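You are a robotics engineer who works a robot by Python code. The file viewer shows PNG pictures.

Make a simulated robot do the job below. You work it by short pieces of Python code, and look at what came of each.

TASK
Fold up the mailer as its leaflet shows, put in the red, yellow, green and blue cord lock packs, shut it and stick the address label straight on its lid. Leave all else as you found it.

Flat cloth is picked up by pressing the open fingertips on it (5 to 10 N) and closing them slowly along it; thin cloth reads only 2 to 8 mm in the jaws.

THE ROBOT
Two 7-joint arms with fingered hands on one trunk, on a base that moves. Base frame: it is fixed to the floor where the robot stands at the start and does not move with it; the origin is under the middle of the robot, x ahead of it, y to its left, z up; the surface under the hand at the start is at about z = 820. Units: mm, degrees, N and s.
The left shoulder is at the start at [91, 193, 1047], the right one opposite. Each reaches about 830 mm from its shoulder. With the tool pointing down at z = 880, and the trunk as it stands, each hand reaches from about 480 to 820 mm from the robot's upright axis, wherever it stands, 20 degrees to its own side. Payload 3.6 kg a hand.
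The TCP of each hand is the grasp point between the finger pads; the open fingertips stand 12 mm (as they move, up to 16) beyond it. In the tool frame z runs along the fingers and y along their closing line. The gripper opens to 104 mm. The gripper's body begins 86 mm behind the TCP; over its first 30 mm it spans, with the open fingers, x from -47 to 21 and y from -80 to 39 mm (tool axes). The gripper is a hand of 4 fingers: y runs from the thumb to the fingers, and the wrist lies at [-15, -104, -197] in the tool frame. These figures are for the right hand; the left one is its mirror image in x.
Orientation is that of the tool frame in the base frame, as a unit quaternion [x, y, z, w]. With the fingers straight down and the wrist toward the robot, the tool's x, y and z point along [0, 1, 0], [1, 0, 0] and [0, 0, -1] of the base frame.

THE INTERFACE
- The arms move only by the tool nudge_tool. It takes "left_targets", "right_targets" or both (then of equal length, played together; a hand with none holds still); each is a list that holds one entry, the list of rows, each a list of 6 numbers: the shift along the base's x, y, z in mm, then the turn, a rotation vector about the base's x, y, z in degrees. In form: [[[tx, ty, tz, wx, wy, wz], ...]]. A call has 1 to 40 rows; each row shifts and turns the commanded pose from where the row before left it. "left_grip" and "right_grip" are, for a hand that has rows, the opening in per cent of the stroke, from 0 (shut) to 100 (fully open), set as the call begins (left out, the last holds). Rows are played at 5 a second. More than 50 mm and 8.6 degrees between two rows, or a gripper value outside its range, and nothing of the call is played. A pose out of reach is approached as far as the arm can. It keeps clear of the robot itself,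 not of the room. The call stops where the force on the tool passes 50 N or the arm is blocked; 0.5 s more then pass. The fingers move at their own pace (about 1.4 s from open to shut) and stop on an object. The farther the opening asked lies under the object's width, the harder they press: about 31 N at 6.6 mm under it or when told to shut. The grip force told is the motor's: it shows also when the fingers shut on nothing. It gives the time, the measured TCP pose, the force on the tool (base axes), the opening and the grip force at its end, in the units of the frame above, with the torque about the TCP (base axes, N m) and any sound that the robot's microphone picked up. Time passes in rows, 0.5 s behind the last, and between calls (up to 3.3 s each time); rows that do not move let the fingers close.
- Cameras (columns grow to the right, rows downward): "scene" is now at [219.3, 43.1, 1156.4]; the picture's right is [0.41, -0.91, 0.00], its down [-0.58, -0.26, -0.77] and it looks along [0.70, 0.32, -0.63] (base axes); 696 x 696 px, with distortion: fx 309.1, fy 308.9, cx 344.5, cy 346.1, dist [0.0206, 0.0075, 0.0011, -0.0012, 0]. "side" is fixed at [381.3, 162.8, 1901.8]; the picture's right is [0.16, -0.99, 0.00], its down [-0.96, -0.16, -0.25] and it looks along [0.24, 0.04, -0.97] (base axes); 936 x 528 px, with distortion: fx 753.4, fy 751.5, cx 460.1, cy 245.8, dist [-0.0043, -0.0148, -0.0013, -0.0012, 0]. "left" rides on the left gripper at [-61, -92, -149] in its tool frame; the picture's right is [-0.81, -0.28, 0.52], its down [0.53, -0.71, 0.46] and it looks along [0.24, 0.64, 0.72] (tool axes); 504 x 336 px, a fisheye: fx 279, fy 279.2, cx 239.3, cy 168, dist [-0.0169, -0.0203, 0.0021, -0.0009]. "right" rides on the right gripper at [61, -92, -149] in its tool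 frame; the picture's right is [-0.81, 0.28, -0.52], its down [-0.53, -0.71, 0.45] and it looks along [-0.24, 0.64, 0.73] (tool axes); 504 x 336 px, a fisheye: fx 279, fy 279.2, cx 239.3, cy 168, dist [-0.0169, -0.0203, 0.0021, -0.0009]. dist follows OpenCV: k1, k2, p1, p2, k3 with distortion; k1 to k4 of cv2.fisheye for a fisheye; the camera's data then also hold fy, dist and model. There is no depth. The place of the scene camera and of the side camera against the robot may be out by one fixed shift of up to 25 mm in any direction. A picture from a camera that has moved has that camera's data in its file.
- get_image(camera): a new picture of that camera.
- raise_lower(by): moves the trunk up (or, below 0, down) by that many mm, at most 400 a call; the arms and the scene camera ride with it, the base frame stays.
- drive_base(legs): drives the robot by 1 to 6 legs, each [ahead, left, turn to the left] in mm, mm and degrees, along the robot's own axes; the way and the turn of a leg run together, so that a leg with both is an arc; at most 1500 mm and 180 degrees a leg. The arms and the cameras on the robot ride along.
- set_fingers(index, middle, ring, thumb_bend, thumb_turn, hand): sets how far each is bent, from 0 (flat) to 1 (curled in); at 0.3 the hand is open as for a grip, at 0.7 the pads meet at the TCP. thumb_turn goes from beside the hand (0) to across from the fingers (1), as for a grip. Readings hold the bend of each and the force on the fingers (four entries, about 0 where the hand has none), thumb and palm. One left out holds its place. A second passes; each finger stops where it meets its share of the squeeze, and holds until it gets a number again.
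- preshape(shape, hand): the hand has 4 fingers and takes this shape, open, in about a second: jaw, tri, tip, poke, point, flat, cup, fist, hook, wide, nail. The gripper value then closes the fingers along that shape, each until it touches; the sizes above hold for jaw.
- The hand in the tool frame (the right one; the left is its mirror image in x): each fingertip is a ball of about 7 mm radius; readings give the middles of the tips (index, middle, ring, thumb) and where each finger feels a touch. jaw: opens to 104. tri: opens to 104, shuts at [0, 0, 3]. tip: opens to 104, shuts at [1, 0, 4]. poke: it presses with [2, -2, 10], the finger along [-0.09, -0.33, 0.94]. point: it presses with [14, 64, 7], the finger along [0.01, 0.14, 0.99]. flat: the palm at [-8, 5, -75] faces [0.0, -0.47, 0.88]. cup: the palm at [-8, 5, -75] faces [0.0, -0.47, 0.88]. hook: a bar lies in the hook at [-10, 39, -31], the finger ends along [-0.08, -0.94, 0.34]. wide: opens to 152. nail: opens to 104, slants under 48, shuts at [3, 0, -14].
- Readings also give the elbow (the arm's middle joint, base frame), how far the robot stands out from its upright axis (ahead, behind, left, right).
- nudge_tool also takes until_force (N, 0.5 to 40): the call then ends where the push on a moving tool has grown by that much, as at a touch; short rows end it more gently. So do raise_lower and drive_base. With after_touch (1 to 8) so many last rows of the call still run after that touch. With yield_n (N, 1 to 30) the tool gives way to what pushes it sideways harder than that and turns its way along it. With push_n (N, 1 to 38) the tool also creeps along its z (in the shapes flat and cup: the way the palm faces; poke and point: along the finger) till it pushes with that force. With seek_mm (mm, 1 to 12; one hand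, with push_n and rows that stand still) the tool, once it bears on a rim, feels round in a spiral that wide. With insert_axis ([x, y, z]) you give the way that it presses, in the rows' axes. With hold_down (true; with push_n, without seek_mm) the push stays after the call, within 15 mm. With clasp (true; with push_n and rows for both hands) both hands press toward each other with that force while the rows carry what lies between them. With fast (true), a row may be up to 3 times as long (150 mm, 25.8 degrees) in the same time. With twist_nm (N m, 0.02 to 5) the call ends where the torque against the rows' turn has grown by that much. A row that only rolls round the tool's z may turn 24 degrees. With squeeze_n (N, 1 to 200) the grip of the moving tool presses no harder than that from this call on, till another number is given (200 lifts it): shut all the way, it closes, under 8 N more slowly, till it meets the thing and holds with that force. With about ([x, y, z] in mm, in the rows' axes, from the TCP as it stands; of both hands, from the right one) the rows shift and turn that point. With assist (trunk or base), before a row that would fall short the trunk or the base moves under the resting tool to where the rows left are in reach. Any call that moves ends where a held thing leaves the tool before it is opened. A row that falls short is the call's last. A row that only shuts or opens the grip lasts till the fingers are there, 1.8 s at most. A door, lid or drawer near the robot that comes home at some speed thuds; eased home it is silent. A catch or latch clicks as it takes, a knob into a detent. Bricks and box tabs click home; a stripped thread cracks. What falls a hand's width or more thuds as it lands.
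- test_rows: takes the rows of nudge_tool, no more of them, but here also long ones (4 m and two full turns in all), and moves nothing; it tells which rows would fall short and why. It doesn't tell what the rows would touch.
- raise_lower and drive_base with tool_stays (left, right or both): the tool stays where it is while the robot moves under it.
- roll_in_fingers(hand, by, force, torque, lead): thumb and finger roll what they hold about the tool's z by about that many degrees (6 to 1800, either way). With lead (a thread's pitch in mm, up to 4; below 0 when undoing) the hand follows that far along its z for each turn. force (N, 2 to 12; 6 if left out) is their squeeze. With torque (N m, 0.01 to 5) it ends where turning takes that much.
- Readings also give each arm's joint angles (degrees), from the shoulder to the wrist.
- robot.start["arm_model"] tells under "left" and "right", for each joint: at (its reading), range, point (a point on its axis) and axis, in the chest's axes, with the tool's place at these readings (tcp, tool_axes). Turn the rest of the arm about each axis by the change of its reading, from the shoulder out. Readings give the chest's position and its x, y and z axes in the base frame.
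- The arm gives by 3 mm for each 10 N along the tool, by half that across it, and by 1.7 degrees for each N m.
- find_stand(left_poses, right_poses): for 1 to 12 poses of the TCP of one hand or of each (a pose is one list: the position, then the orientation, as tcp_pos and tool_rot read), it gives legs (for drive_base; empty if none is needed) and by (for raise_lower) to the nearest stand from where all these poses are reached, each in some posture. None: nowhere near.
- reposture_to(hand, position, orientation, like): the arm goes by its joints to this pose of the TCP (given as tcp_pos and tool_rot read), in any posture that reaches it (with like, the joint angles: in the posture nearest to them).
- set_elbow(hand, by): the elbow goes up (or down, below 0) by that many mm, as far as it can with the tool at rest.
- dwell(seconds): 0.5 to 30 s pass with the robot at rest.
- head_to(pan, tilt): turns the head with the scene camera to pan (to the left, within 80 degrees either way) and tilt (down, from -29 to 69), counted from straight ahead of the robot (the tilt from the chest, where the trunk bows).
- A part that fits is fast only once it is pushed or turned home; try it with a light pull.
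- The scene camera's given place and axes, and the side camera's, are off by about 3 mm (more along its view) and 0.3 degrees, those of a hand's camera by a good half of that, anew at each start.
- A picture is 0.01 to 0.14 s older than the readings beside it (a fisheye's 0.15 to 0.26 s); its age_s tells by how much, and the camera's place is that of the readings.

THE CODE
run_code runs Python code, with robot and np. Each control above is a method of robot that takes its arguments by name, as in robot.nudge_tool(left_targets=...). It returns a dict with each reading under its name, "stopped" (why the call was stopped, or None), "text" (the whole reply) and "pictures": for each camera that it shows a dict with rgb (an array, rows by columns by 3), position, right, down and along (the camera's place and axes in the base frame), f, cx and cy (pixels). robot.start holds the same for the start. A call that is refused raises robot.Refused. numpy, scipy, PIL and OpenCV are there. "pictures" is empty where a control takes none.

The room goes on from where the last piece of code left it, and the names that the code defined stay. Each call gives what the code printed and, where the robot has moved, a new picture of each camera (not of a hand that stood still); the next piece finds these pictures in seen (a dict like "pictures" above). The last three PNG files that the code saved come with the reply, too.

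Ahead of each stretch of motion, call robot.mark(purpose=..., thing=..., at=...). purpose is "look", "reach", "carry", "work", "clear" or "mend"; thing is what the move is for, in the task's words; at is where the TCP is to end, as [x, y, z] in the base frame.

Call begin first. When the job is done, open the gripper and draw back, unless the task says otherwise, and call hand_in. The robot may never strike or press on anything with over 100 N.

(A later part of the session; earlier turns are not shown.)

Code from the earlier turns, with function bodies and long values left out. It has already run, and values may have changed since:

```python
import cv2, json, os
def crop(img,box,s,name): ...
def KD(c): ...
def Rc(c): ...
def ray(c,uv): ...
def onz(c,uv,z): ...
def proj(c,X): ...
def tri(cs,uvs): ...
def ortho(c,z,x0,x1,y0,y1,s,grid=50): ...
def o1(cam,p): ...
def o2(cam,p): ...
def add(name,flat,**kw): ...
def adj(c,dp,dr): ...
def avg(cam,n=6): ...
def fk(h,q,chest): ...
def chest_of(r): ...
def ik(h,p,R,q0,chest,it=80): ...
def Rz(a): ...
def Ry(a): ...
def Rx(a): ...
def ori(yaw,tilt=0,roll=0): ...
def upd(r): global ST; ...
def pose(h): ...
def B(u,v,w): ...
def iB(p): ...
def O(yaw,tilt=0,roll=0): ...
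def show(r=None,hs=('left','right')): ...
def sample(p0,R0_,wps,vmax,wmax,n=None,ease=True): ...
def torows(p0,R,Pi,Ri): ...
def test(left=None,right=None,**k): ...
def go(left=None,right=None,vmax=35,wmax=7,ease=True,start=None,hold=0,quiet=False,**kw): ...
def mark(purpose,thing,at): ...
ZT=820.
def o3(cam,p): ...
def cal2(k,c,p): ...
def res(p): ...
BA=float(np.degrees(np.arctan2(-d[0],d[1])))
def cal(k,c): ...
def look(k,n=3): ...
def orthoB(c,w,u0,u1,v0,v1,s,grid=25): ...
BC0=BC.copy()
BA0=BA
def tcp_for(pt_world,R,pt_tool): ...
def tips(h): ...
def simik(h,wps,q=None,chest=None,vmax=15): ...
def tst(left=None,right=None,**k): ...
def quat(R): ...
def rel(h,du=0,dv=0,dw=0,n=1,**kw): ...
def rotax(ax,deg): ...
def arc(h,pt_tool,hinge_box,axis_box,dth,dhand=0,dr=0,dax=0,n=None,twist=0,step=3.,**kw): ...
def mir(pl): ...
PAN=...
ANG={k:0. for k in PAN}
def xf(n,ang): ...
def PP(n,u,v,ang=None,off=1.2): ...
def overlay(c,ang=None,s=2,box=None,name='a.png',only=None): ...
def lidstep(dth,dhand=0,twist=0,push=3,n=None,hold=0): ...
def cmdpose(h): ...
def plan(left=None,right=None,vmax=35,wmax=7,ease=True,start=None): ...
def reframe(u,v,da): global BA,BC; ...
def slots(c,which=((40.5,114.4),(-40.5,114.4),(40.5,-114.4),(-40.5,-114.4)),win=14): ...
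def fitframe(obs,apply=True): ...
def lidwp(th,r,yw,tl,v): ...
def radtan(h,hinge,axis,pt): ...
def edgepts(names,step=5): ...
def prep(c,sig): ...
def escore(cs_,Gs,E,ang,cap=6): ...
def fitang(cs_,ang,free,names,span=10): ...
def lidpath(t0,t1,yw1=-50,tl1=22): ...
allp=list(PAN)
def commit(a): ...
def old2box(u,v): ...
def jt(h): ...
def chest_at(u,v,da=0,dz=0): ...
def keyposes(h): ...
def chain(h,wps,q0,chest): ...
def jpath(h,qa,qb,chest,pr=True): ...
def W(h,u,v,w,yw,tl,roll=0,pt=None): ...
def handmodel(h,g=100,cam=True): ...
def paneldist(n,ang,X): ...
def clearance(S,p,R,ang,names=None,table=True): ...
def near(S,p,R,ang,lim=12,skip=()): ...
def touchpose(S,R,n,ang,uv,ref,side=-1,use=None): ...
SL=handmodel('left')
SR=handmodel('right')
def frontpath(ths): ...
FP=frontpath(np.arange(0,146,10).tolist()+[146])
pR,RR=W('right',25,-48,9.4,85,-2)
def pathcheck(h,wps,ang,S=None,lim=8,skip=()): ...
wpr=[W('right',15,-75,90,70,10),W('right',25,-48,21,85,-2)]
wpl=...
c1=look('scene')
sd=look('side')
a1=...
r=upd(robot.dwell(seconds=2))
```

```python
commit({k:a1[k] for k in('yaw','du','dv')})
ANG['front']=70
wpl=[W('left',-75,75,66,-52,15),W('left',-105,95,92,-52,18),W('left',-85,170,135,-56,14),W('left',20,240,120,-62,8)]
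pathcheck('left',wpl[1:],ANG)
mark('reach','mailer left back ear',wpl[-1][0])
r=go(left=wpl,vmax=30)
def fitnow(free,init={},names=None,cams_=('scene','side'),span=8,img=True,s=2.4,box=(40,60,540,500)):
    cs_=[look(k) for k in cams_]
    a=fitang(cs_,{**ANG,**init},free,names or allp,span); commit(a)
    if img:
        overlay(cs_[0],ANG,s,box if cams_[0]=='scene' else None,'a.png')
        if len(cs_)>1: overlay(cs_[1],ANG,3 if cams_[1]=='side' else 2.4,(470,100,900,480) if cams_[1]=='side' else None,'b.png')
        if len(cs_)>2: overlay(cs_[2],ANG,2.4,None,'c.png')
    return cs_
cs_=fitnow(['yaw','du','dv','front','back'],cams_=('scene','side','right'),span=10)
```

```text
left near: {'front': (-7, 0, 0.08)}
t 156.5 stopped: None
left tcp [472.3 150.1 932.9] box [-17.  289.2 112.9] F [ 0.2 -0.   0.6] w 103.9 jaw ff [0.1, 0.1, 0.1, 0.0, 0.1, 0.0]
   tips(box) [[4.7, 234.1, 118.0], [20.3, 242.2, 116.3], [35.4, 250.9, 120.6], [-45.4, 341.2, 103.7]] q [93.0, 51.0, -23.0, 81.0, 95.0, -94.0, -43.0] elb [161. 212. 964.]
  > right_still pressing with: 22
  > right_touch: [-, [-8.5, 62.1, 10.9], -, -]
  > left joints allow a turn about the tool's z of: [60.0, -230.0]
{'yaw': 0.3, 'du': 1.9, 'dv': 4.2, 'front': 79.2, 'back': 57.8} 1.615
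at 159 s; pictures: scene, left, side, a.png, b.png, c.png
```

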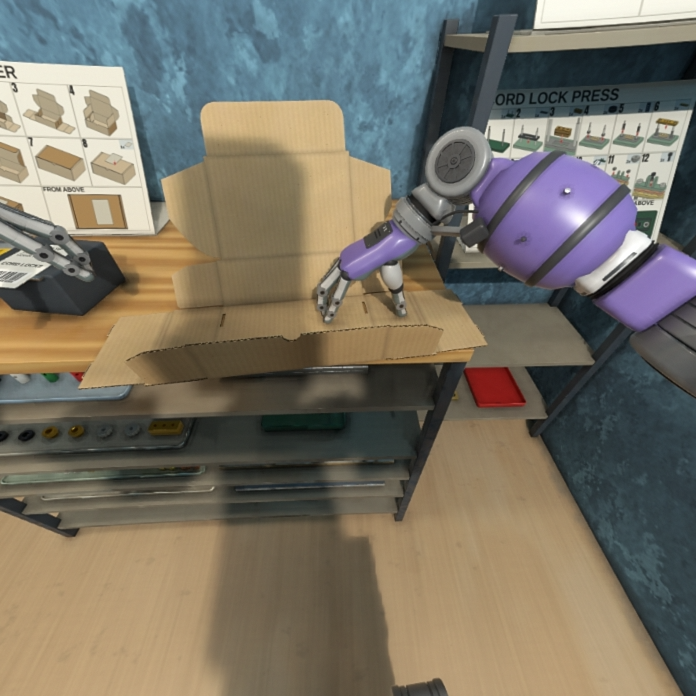

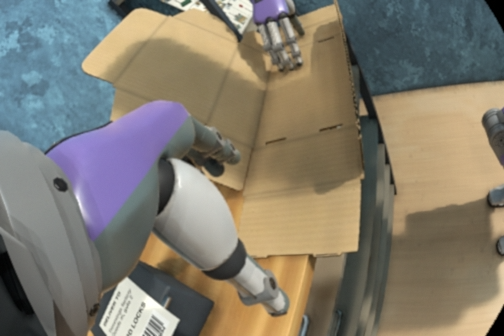

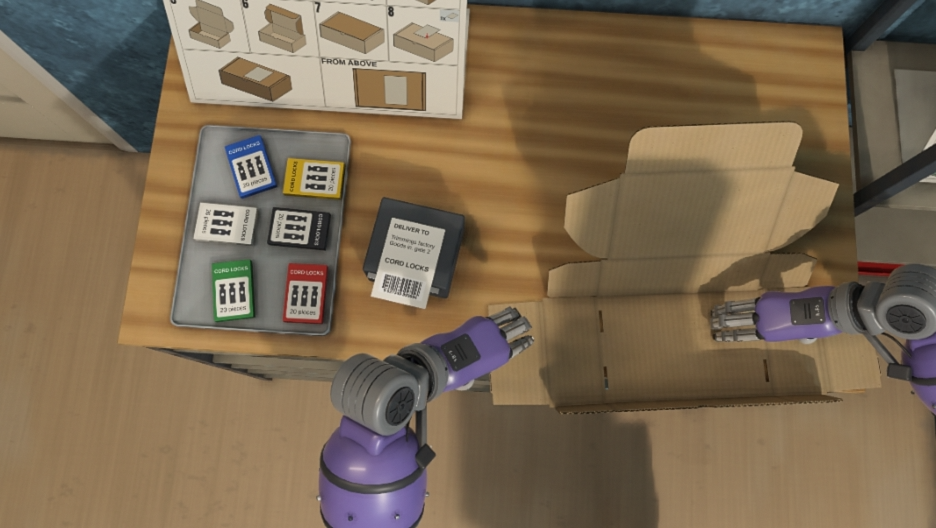

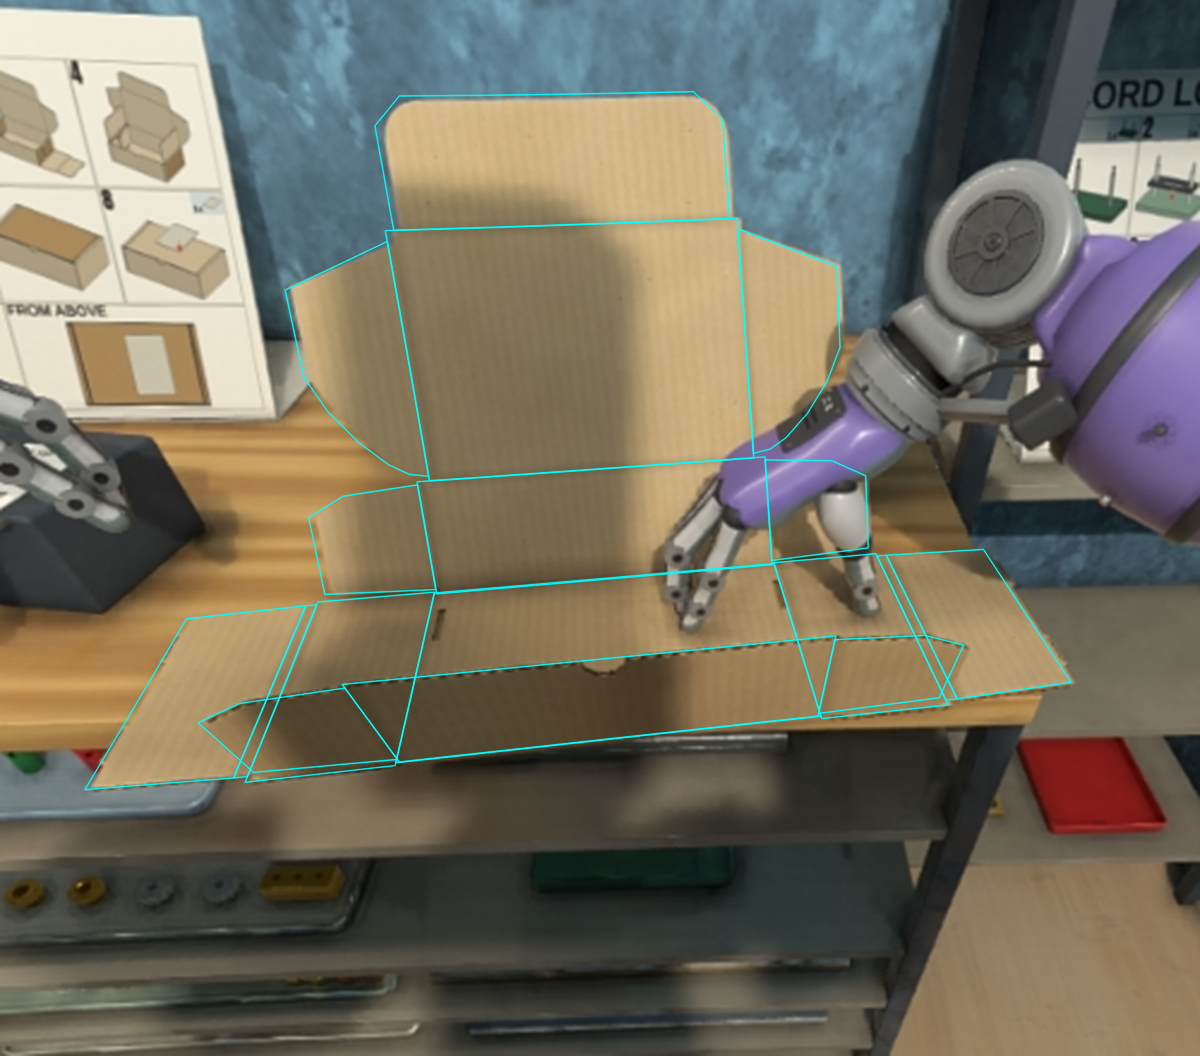

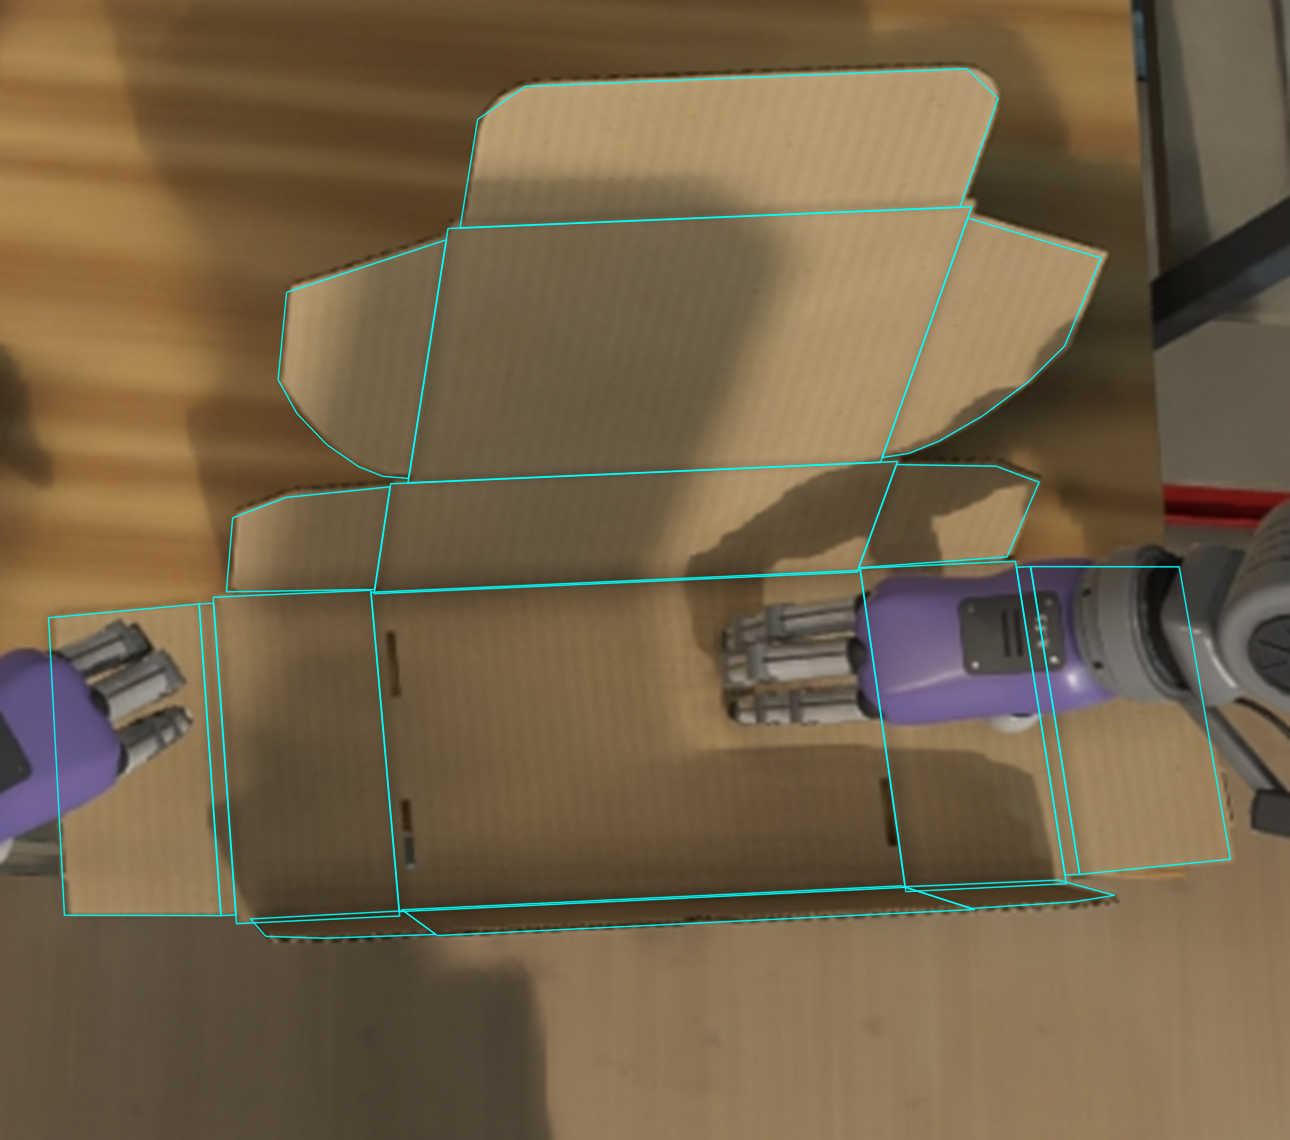

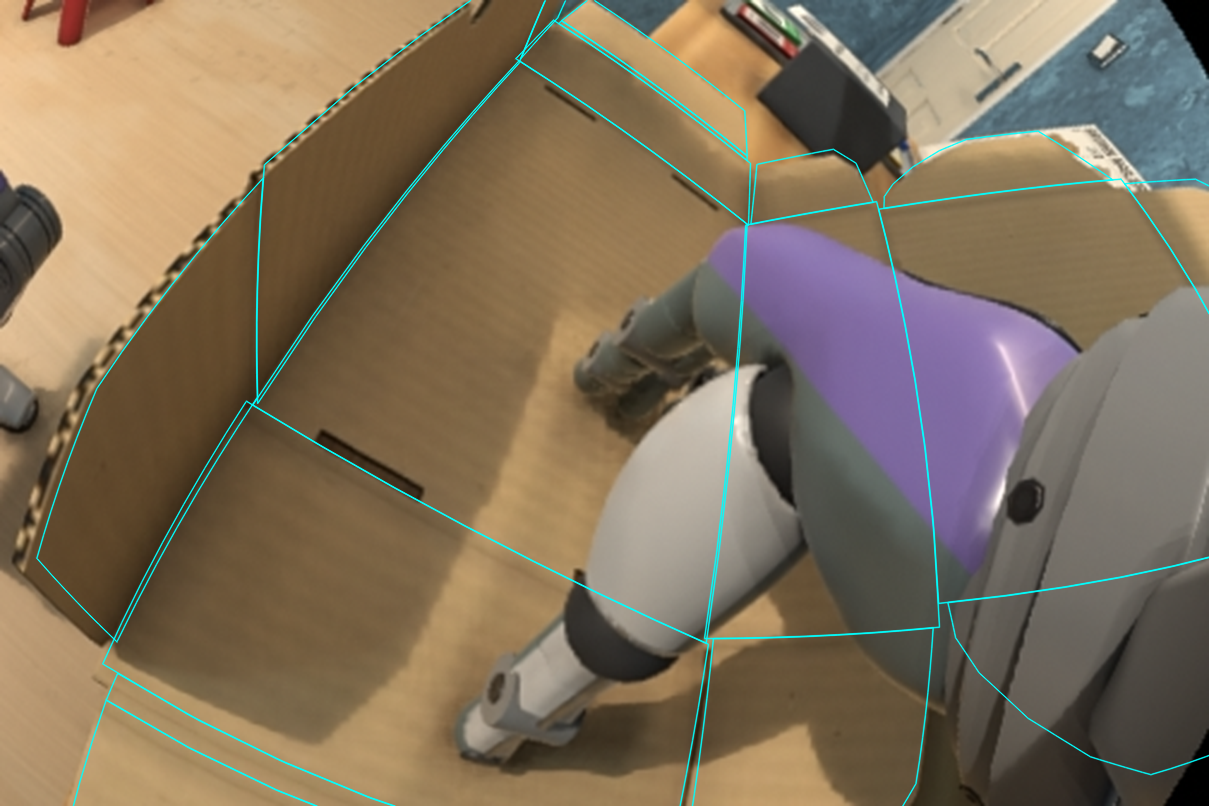

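```python
def refit(cs_=None,thr=0.7):
    cs_=cs_ or [look('scene'),look('side')]
    ob=np.concatenate([slots(c,win=9) for c in cs_]); ob=ob[ob[:,4]>thr]
    if len(set(map(tuple,ob[:,:2])))>=2 and np.ptp(ob[:,1])>100: fitframe(ob)
    else: print('too few slots',ob)
refit(cs_[:2])
def earpath(h,which,ths,yaws,tilts,wall,hh,ss,S=None,ref=0):
    sg=1 if h=='left' else -1; S=handmodel(h) if S is None else S; n='e'+which+('L' if sg>0 else 'R'); wn='back' if which=='B' else 'front'; out=[]
    for th in ths:
        f=lambda a:np.interp(th,[0,45,90,135],a)
        R=O(-sg*f(yaws),f(tilts)); a={**ANG,n:th,wn:f(wall)}
        p,d=touchpose(S,R,n,a,((1 if which=='B' else -1)*(76+f(hh)),sg*(118+f(ss))),ref,use=range(22)); out.append((p,R,a,d))
    return out
EB=earpath('left','B',np.arange(0,136,15),[55,55,50,40],[5,5,5,5],[58,66,62,54],[50,46,42,40],[54,52,50,56])
for p,R,a,d in EB: print(a['eBL'],d,iB(p+SL[:4,:3]@R.T).round().tolist(),near(SL,p,R,a))
ANG2={**ANG,'eBL':75}
EF=earpath('left','F',np.arange(0,136,15),[20,42,62,68],[15,15,12,10],[79,83,80,75],[45,45,45,45],[38,42,44,52])
for p,R,a,d in EF: print(a['eFL'],d,iB(p+SL[:4,:3]@R.T).round().tolist(),near(SL,p,R,{**a,'eBL':75}))
```

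```text
shift [ 0.38 -2.44] turn -0.24 res 0.8
0 17.0 [[117.0, 172.0, 35.0], [132.0, 181.0, 33.0], [146.0, 190.0, 38.0], [55.0, 272.0, 25.0]] {'eBL': (0, 5)}
15 16.5 [[102.0, 174.0, 43.0], [117.0, 183.0, 41.0], [131.0, 192.0, 46.0], [40.0, 274.0, 33.0]] {'eBL': (0, 5)}
30 16.0 [[86.0, 172.0, 49.0], [101.0, 180.0, 48.0], [115.0, 190.0, 52.0], [24.0, 272.0, 40.0]] {'eBL': (0, 5)}
45 14.5 [[70.0, 165.0, 54.0], [86.0, 174.0, 53.0], [100.0, 183.0, 57.0], [8.0, 265.0, 45.0]] {'eBL': (0, 5)}
60 14.0 [[61.0, 156.0, 58.0], [76.0, 165.0, 56.0], [90.0, 175.0, 61.0], [-4.0, 254.0, 48.0]] {'eBL': (0, 5)}
75 12.5 [[55.0, 143.0, 60.0], [69.0, 153.0, 59.0], [83.0, 163.0, 64.0], [-13.0, 239.0, 51.0]] {'eBL': (0, 5)}
90 11.0 [[52.0, 129.0, 62.0], [66.0, 139.0, 60.0], [79.0, 150.0, 65.0], [-19.0, 223.0, 52.0]] {'eBL': (0, 5)}
105 8.5 [[52.0, 113.0, 63.0], [66.0, 124.0, 62.0], [78.0, 135.0, 67.0], [-24.0, 203.0, 54.0]] {'eBL': (0, 5)}
120 8.0 [[56.0, 98.0, 63.0], [69.0, 110.0, 62.0], [81.0, 122.0, 66.0], [-25.0, 183.0, 54.0]] {'eBL': (0, 0)}
135 8.0 [[63.0, 84.0, 60.0], [75.0, 97.0, 59.0], [86.0, 109.0, 63.0], [-23.0, 165.0, 51.0]] {'eBL': (0, 0)}
0 23.5 [[-108.0, 156.0, 41.0], [-100.0, 172.0, 40.0], [-95.0, 188.0, 44.0], [-213.0, 201.0, 11.0]] {'eFL': (0, 16)}
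15 18.5 [[-91.0, 161.0, 44.0], [-82.0, 176.0, 43.0], [-74.0, 191.0, 48.0], [-190.0, 219.0, 15.0]] {'eFL': (0, 16)}
30 13.5 [[-74.0, 160.0, 47.0], [-63.0, 173.0, 46.0], [-53.0, 188.0, 50.0], [-164.0, 230.0, 17.0]] {'eFL': (0, 11)}
45 10.5 [[-59.0, 155.0, 49.0], [-46.0, 167.0, 48.0], [-35.0, 180.0, 52.0], [-140.0, 236.0, 19.0]] {'eFL': (0, 11)}
60 10.0 [[-51.0, 148.0, 50.0], [-36.0, 158.0, 49.0], [-24.0, 170.0, 54.0], [-122.0, 238.0, 23.0]] {'eFL': (0, 5)}
75 10.0 [[-44.0, 139.0, 52.0], [-29.0, 148.0, 51.0], [-15.0, 157.0, 55.0], [-104.0, 237.0, 26.0]] {'eFL': (0, 5)}
90 9.5 [[-40.0, 128.0, 53.0], [-24.0, 134.0, 52.0], [-9.0, 143.0, 57.0], [-89.0, 233.0, 30.0]] {'eFL': (0, 5)}
105 8.5 [[-39.0, 114.0, 55.0], [-22.0, 120.0, 54.0], [-7.0, 128.0, 58.0], [-84.0, 221.0, 33.0]] {'eFL': (0, 5)}
120 8.0 [[-41.0, 100.0, 56.0], [-24.0, 106.0, 55.0], [-9.0, 113.0, 59.0], [-82.0, 209.0, 35.0]] {'eFL': (0, 0)}
135 8.0 [[-47.0, 87.0, 56.0], [-30.0, 92.0, 54.0], [-14.0, 98.0, 59.0], [-84.0, 197.0, 36.0]] {'eFL': (0, 0)}
at 159 s; pictures: none, as the robot has not moved
```

```python
EB=earpath('left','B',list(np.arange(0,131,13)),[55,55,50,40],[5,5,5,5],[58,66,62,54],[50,46,42,40],[54,52,50,56])
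R_=EB[0][1]
wpl=[(tcp_for(B(85,222,70),R_,SL[0,:3]),R_),(tcp_for(B(122,205,40),R_,SL[0,:3]),R_),(tcp_for(B(124,180,36),R_,SL[0,:3]),R_)]
pathcheck('left',wpl,ANG,lim=10); tst(left=wpl+[e[:2] for e in EB])
```

```text
left near: {'printer': (-6, 23, 0.64), 'eBL': (7, 5, 0.93)}
12 ['every row is in reach']
at 161 s; pictures: scene, side
```

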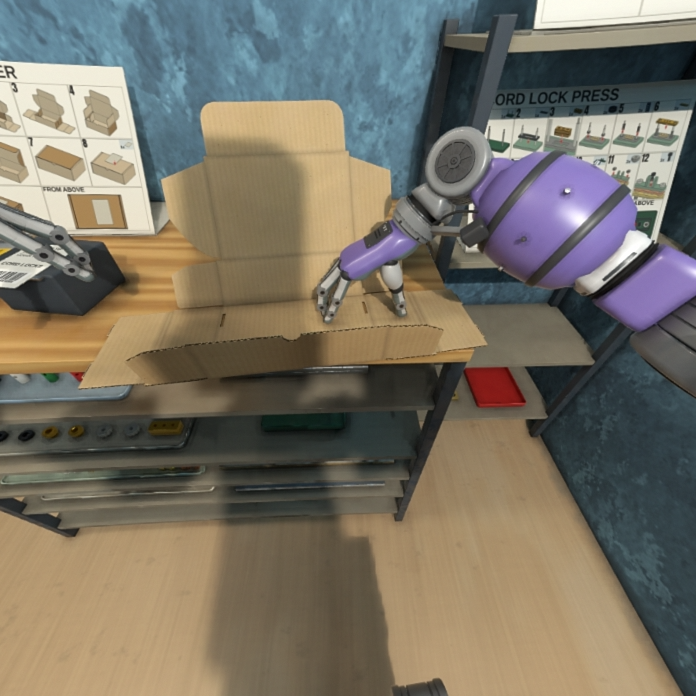

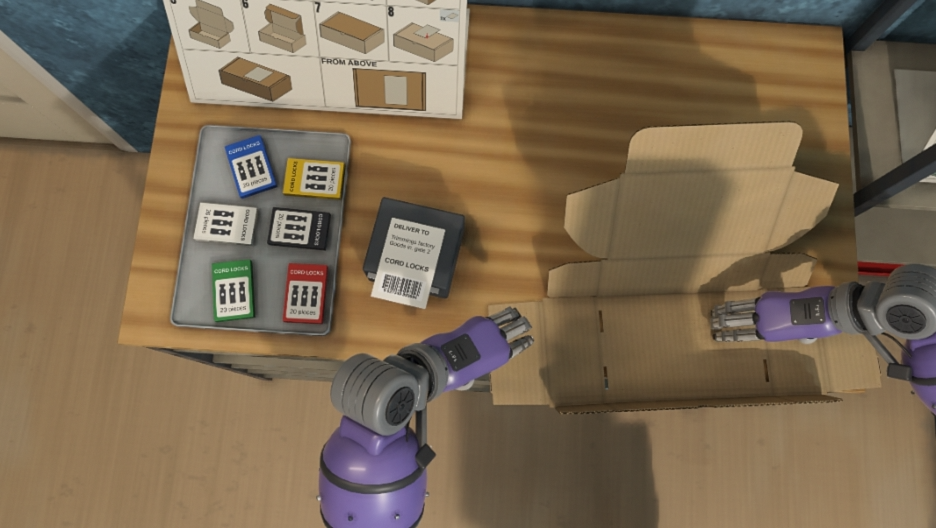

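```python
OBST=[('table',(-200,-279,-30),(378,785,0)),('printer',(-102,305,0),(35,440,78)),('label',(-136,343,68),(0,428,80)),('post',(75,-316,-900),(102,-289,600)),('leaflet',(175,315,0),(380,760,300))]
def clearance(S,p,R,ang,names=None,table=True):
    X=p+S[:,:3]@R.T; out={}
    for n in names or PAN:
        d=paneldist(n,ang,X)-S[:,3]; i=int(d.argmin()); out[n]=(round(float(d[i])),i)
    Q=(X-np.r_[BC0,ZT])@Rz(BA0)
    for nm_,lo,hi in OBST:
        d=np.linalg.norm(np.maximum(0,np.maximum(np.array(lo)-Q,Q-np.array(hi))),axis=1)-S[:,3]; i=int(d.argmin()); out[nm_]=(round(float(d[i])),i)
    return out
EB=earpath('left','B',list(np.arange(0,131,13)),[50,52,50,40],[5,5,5,5],[58,66,62,54],[50,46,42,40],[54,52,50,56])
R_=EB[0][1]
wpl=[(tcp_for(B(85,218,70),R_,SL[0,:3]),R_),(tcp_for(B(122,203,40),R_,SL[0,:3]),R_),(tcp_for(B(124,180,36),R_,SL[0,:3]),R_)]
w_=pathcheck('left',wpl,ANG,lim=25)
assert min(w_.get(k,(99,))[0] for k in('printer','label'))>10
mark('reach','mailer left back ear',wpl[-1][0])
r=go(left=wpl,vmax=25)
mark('work','mailer left back ear',EB[-1][0])
r=go(left=[e[:2] for e in EB],vmax=13,wmax=4,hold=4)
cs_=fitnow(['back','eBL'],dict(back=56,eBL=128),['back','lid','tuck','dL','dR','eBL','eBR'],('scene','right'))
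```

```text
left near: {'eBL': (7, 5, 0.93), 'table': (20, 3, 0.93), 'iL': (17, 3, 0.93), 'dL': (20, 7, 0.93)}
t 163.4 stopped: None
left tcp [592.9 112.6 853.2] box [ 91.5 226.6  33.2] F [-0.2 -0.3 -0.2] w 103.9 jaw ff [0.3, 0.0, 0.0, 0.0, 0.0, 0.1]
   tips(box) [[124.2, 177.0, 35.6], [137.7, 188.3, 34.0], [150.8, 199.7, 38.4], [52.9, 272.0, 26.7]] q [98.0, 34.0, -32.0, 63.0, 76.0, -80.0, -40.0] elb [236. 156. 948.]
  > right_still pressing with: 22
  > right_touch: [-, [-8.2, 62.2, 10.1], -, -]
  > left joints allow a turn about the tool's z of: [30.0, -160.0]
t 167.8 stopped: None
left tcp [543.4   5.8 879. ] box [ 21.6 131.9  59. ] F [-0.4  0.8  0.6] w 103.2 jaw ff [0.7, 0.0, 0.0, 0.0, 0.0, 0.0]
   tips(box) [[61.3, 90.1, 60.8], [73.2, 101.2, 59.9], [84.4, 114.5, 64.2], [-23.6, 170.7, 52.3]] q [90.0, 38.0, -35.0, 99.0, 66.0, -81.0, -3.0] elb [209. 166. 923.]
  > left_mean force: [-0.59, 0.33, 0.27]
  > left_touch: [[-10.3, 64.3, 7.3], -, -, -]
  > right_mean force: [3.92, 1.85, 21.62]
  > right_still pressing with: 22
  > right_touch: [-, [-8.4, 62.0, 10.7], -, -]
  > left joints allow a turn about the tool's z of: [100.0, -190.0]
{'back': 52.9, 'eBL': 130.2} 0.986
at 169 s; pictures: scene, left, side, a.png, b.png
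```

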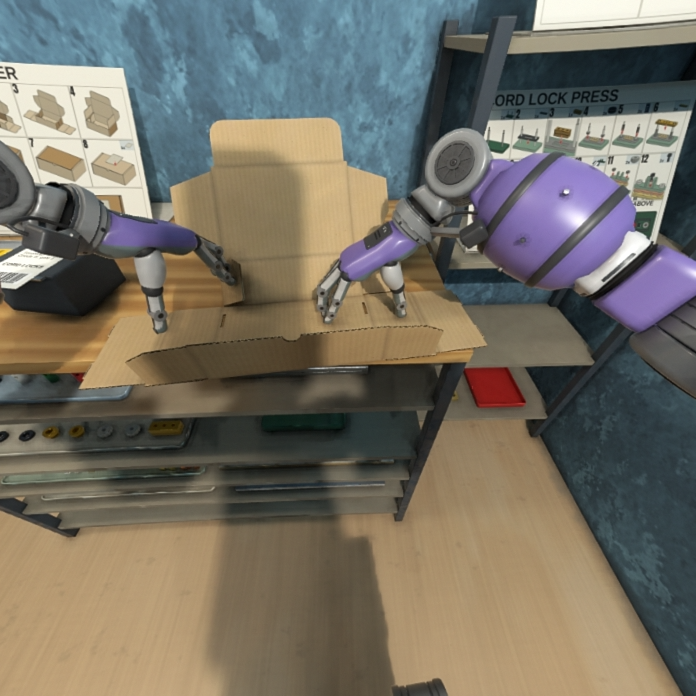

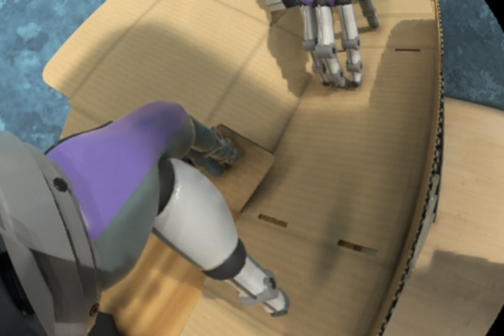

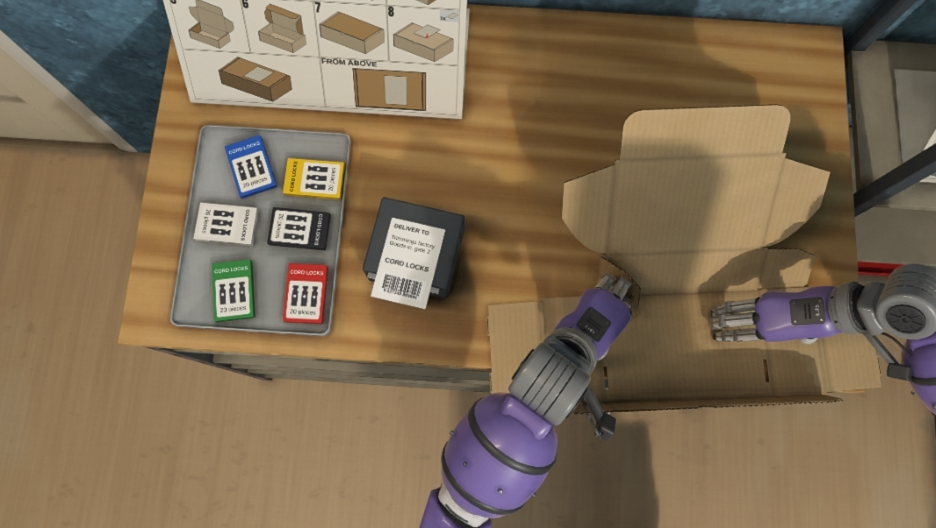

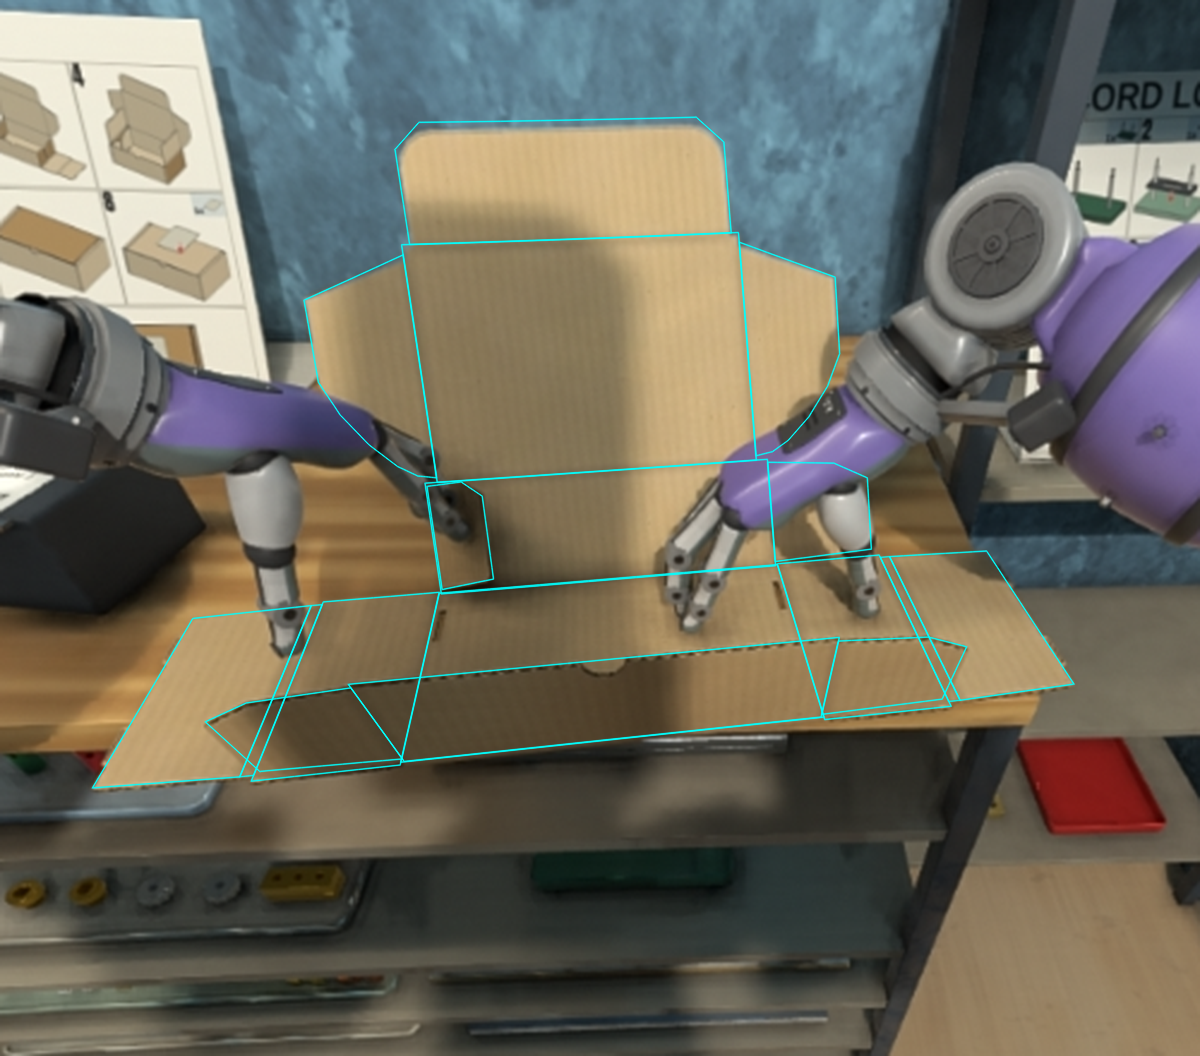

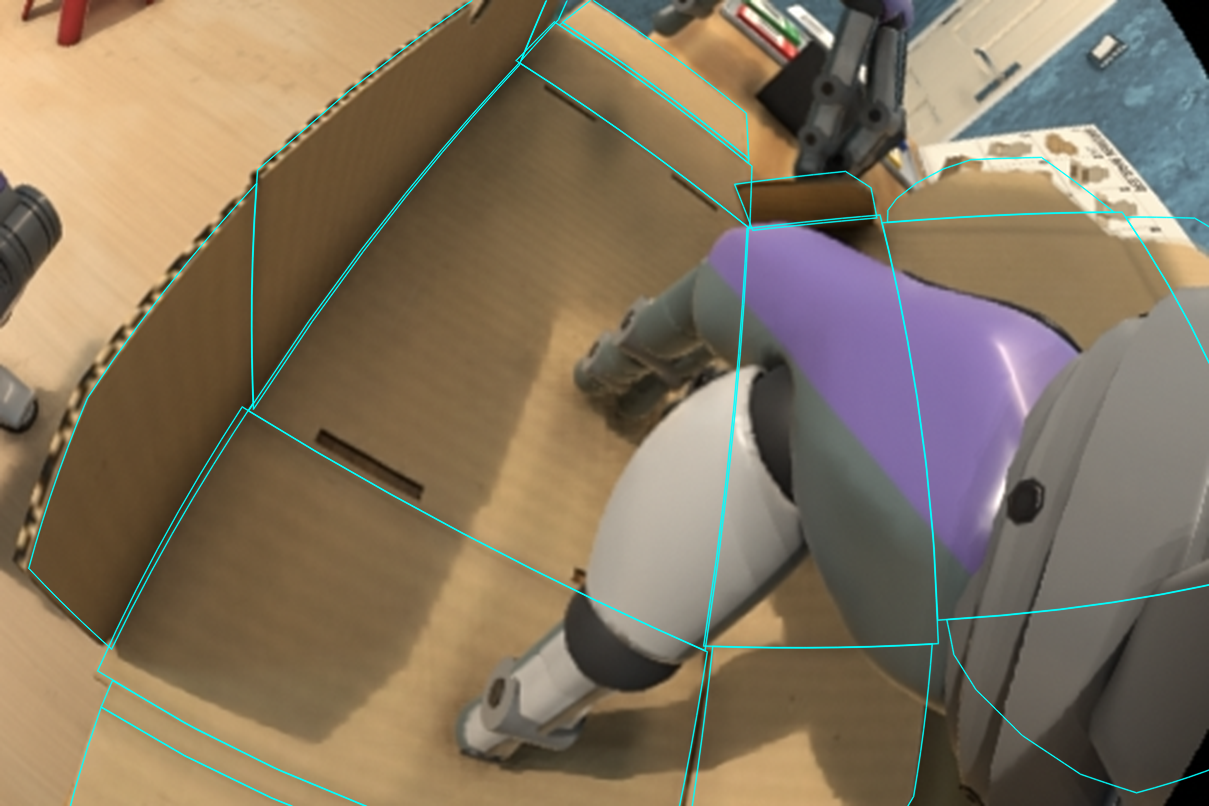

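```python
r=upd(robot.dwell(seconds=2))
ANG.update(back=58,eBL=72)
EF=earpath('left','F',list(np.arange(0,133,12)),[20,42,62,68],[15,15,12,10],[79,83,80,75],[45,45,45,45],[38,42,44,52])
i0=SL[0,:3]
def WI(h,u,v,w,yw,tl): return W(h,u,v,w,yw,tl,0,handmodel(h)[0,:3])
wpl=[WI('left',45,125,60,-46,6),WI('left',10,185,58,-45,10),WI('left',-70,215,52,-32,13),WI('left',-122,200,45,-22,15),WI('left',-120,165,41,-20,15)]
pathcheck('left',wpl,{**ANG,'eBL':100},lim=10); tst(left=wpl+[e[:2] for e in EF])
mark('reach','mailer left front ear',wpl[-1][0])
r=go(left=wpl,vmax=28)
mark('work','mailer left front ear',EF[-1][0])
r=go(left=[e[:2] for e in EF],vmax=13,wmax=5,hold=4)
cs_=fitnow(['back','eBL','front','eFL'],dict(front=76,eFL=130),['back','lid','tuck','dL','dR','eBL','eBR','front','eFL','eFR'],('scene','side','right'))
```

```text
left near: {'eBL': (-8, 11, 0.0)}
20 ['left hand would fall short: row 10, 11 (row 10: joint 4 at its end (1 is at the shoulder); short by 30.0 mm and 3.0 degrees; another posture of the arm reaches the last pose; with assist the robot looks for a place from which the rows are in reach)']
t 176.8 stopped: None
left tcp [341.   68.9 853.9] box [-164.1  234.2   33.9] F [-1.1  0.  -0.6] w 104.1 jaw ff [0.0, 0.0, 0.1, 0.0, 0.0, 0.1]
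   tips(box) [[-113.3, 204.8, 45.9], [-106.5, 220.6, 44.3], [-100.4, 237.0, 48.6], [-216.5, 257.5, 17.3]] q [15.0, 62.0, 26.0, 144.0, 65.0, -63.0, 14.0] elb [-58. 207. 912.]
  > left hand out of reach, approached as far as the arm can: row 12 (row 12: joint 4 at its end (1 is at the shoulder); short by 13.0 mm and 2.0 degrees)
  > right_still pressing with: 22
  > right_touch: [-, [-7.6, 62.0, 11.3], -, -]
  > left joints allow a turn about the tool's z of: [50.0, 0.0]
t 177.2 stopped: None
left tcp [341.1  69.  853.8] box [-163.9  234.3   33.8] F [ 0.5 -0.4  0.6] w 104.1 jaw ff [0.1, 0.1, 0.0, 0.1, 0.0, 0.0]
   tips(box) [[-113.2, 204.7, 45.7], [-106.4, 220.5, 44.0], [-100.3, 236.8, 48.3], [-216.4, 257.7, 17.4]] q [15.0, 62.0, 26.0, 144.0, 65.0, -63.0, 14.0] elb [-53. 208. 913.]
  > left hand out of reach, approached as far as the arm can: row 1 (row 1: joint 4 at its end (1 is at the shoulder); short by 10.0 mm and 0.0 degrees)
  > right_still pressing with: 22
  > right_touch: [-, [-7.7, 62.2, 10.7], -, -]
  > left joints allow a turn about the tool's z of: [50.0, 0.0]
{'back': 47.9, 'eBL': 71.8, 'front': 78.7, 'eFL': 133.6} 1.605
at 179 s; pictures: scene, left, side, a.png, b.png, c.png
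```

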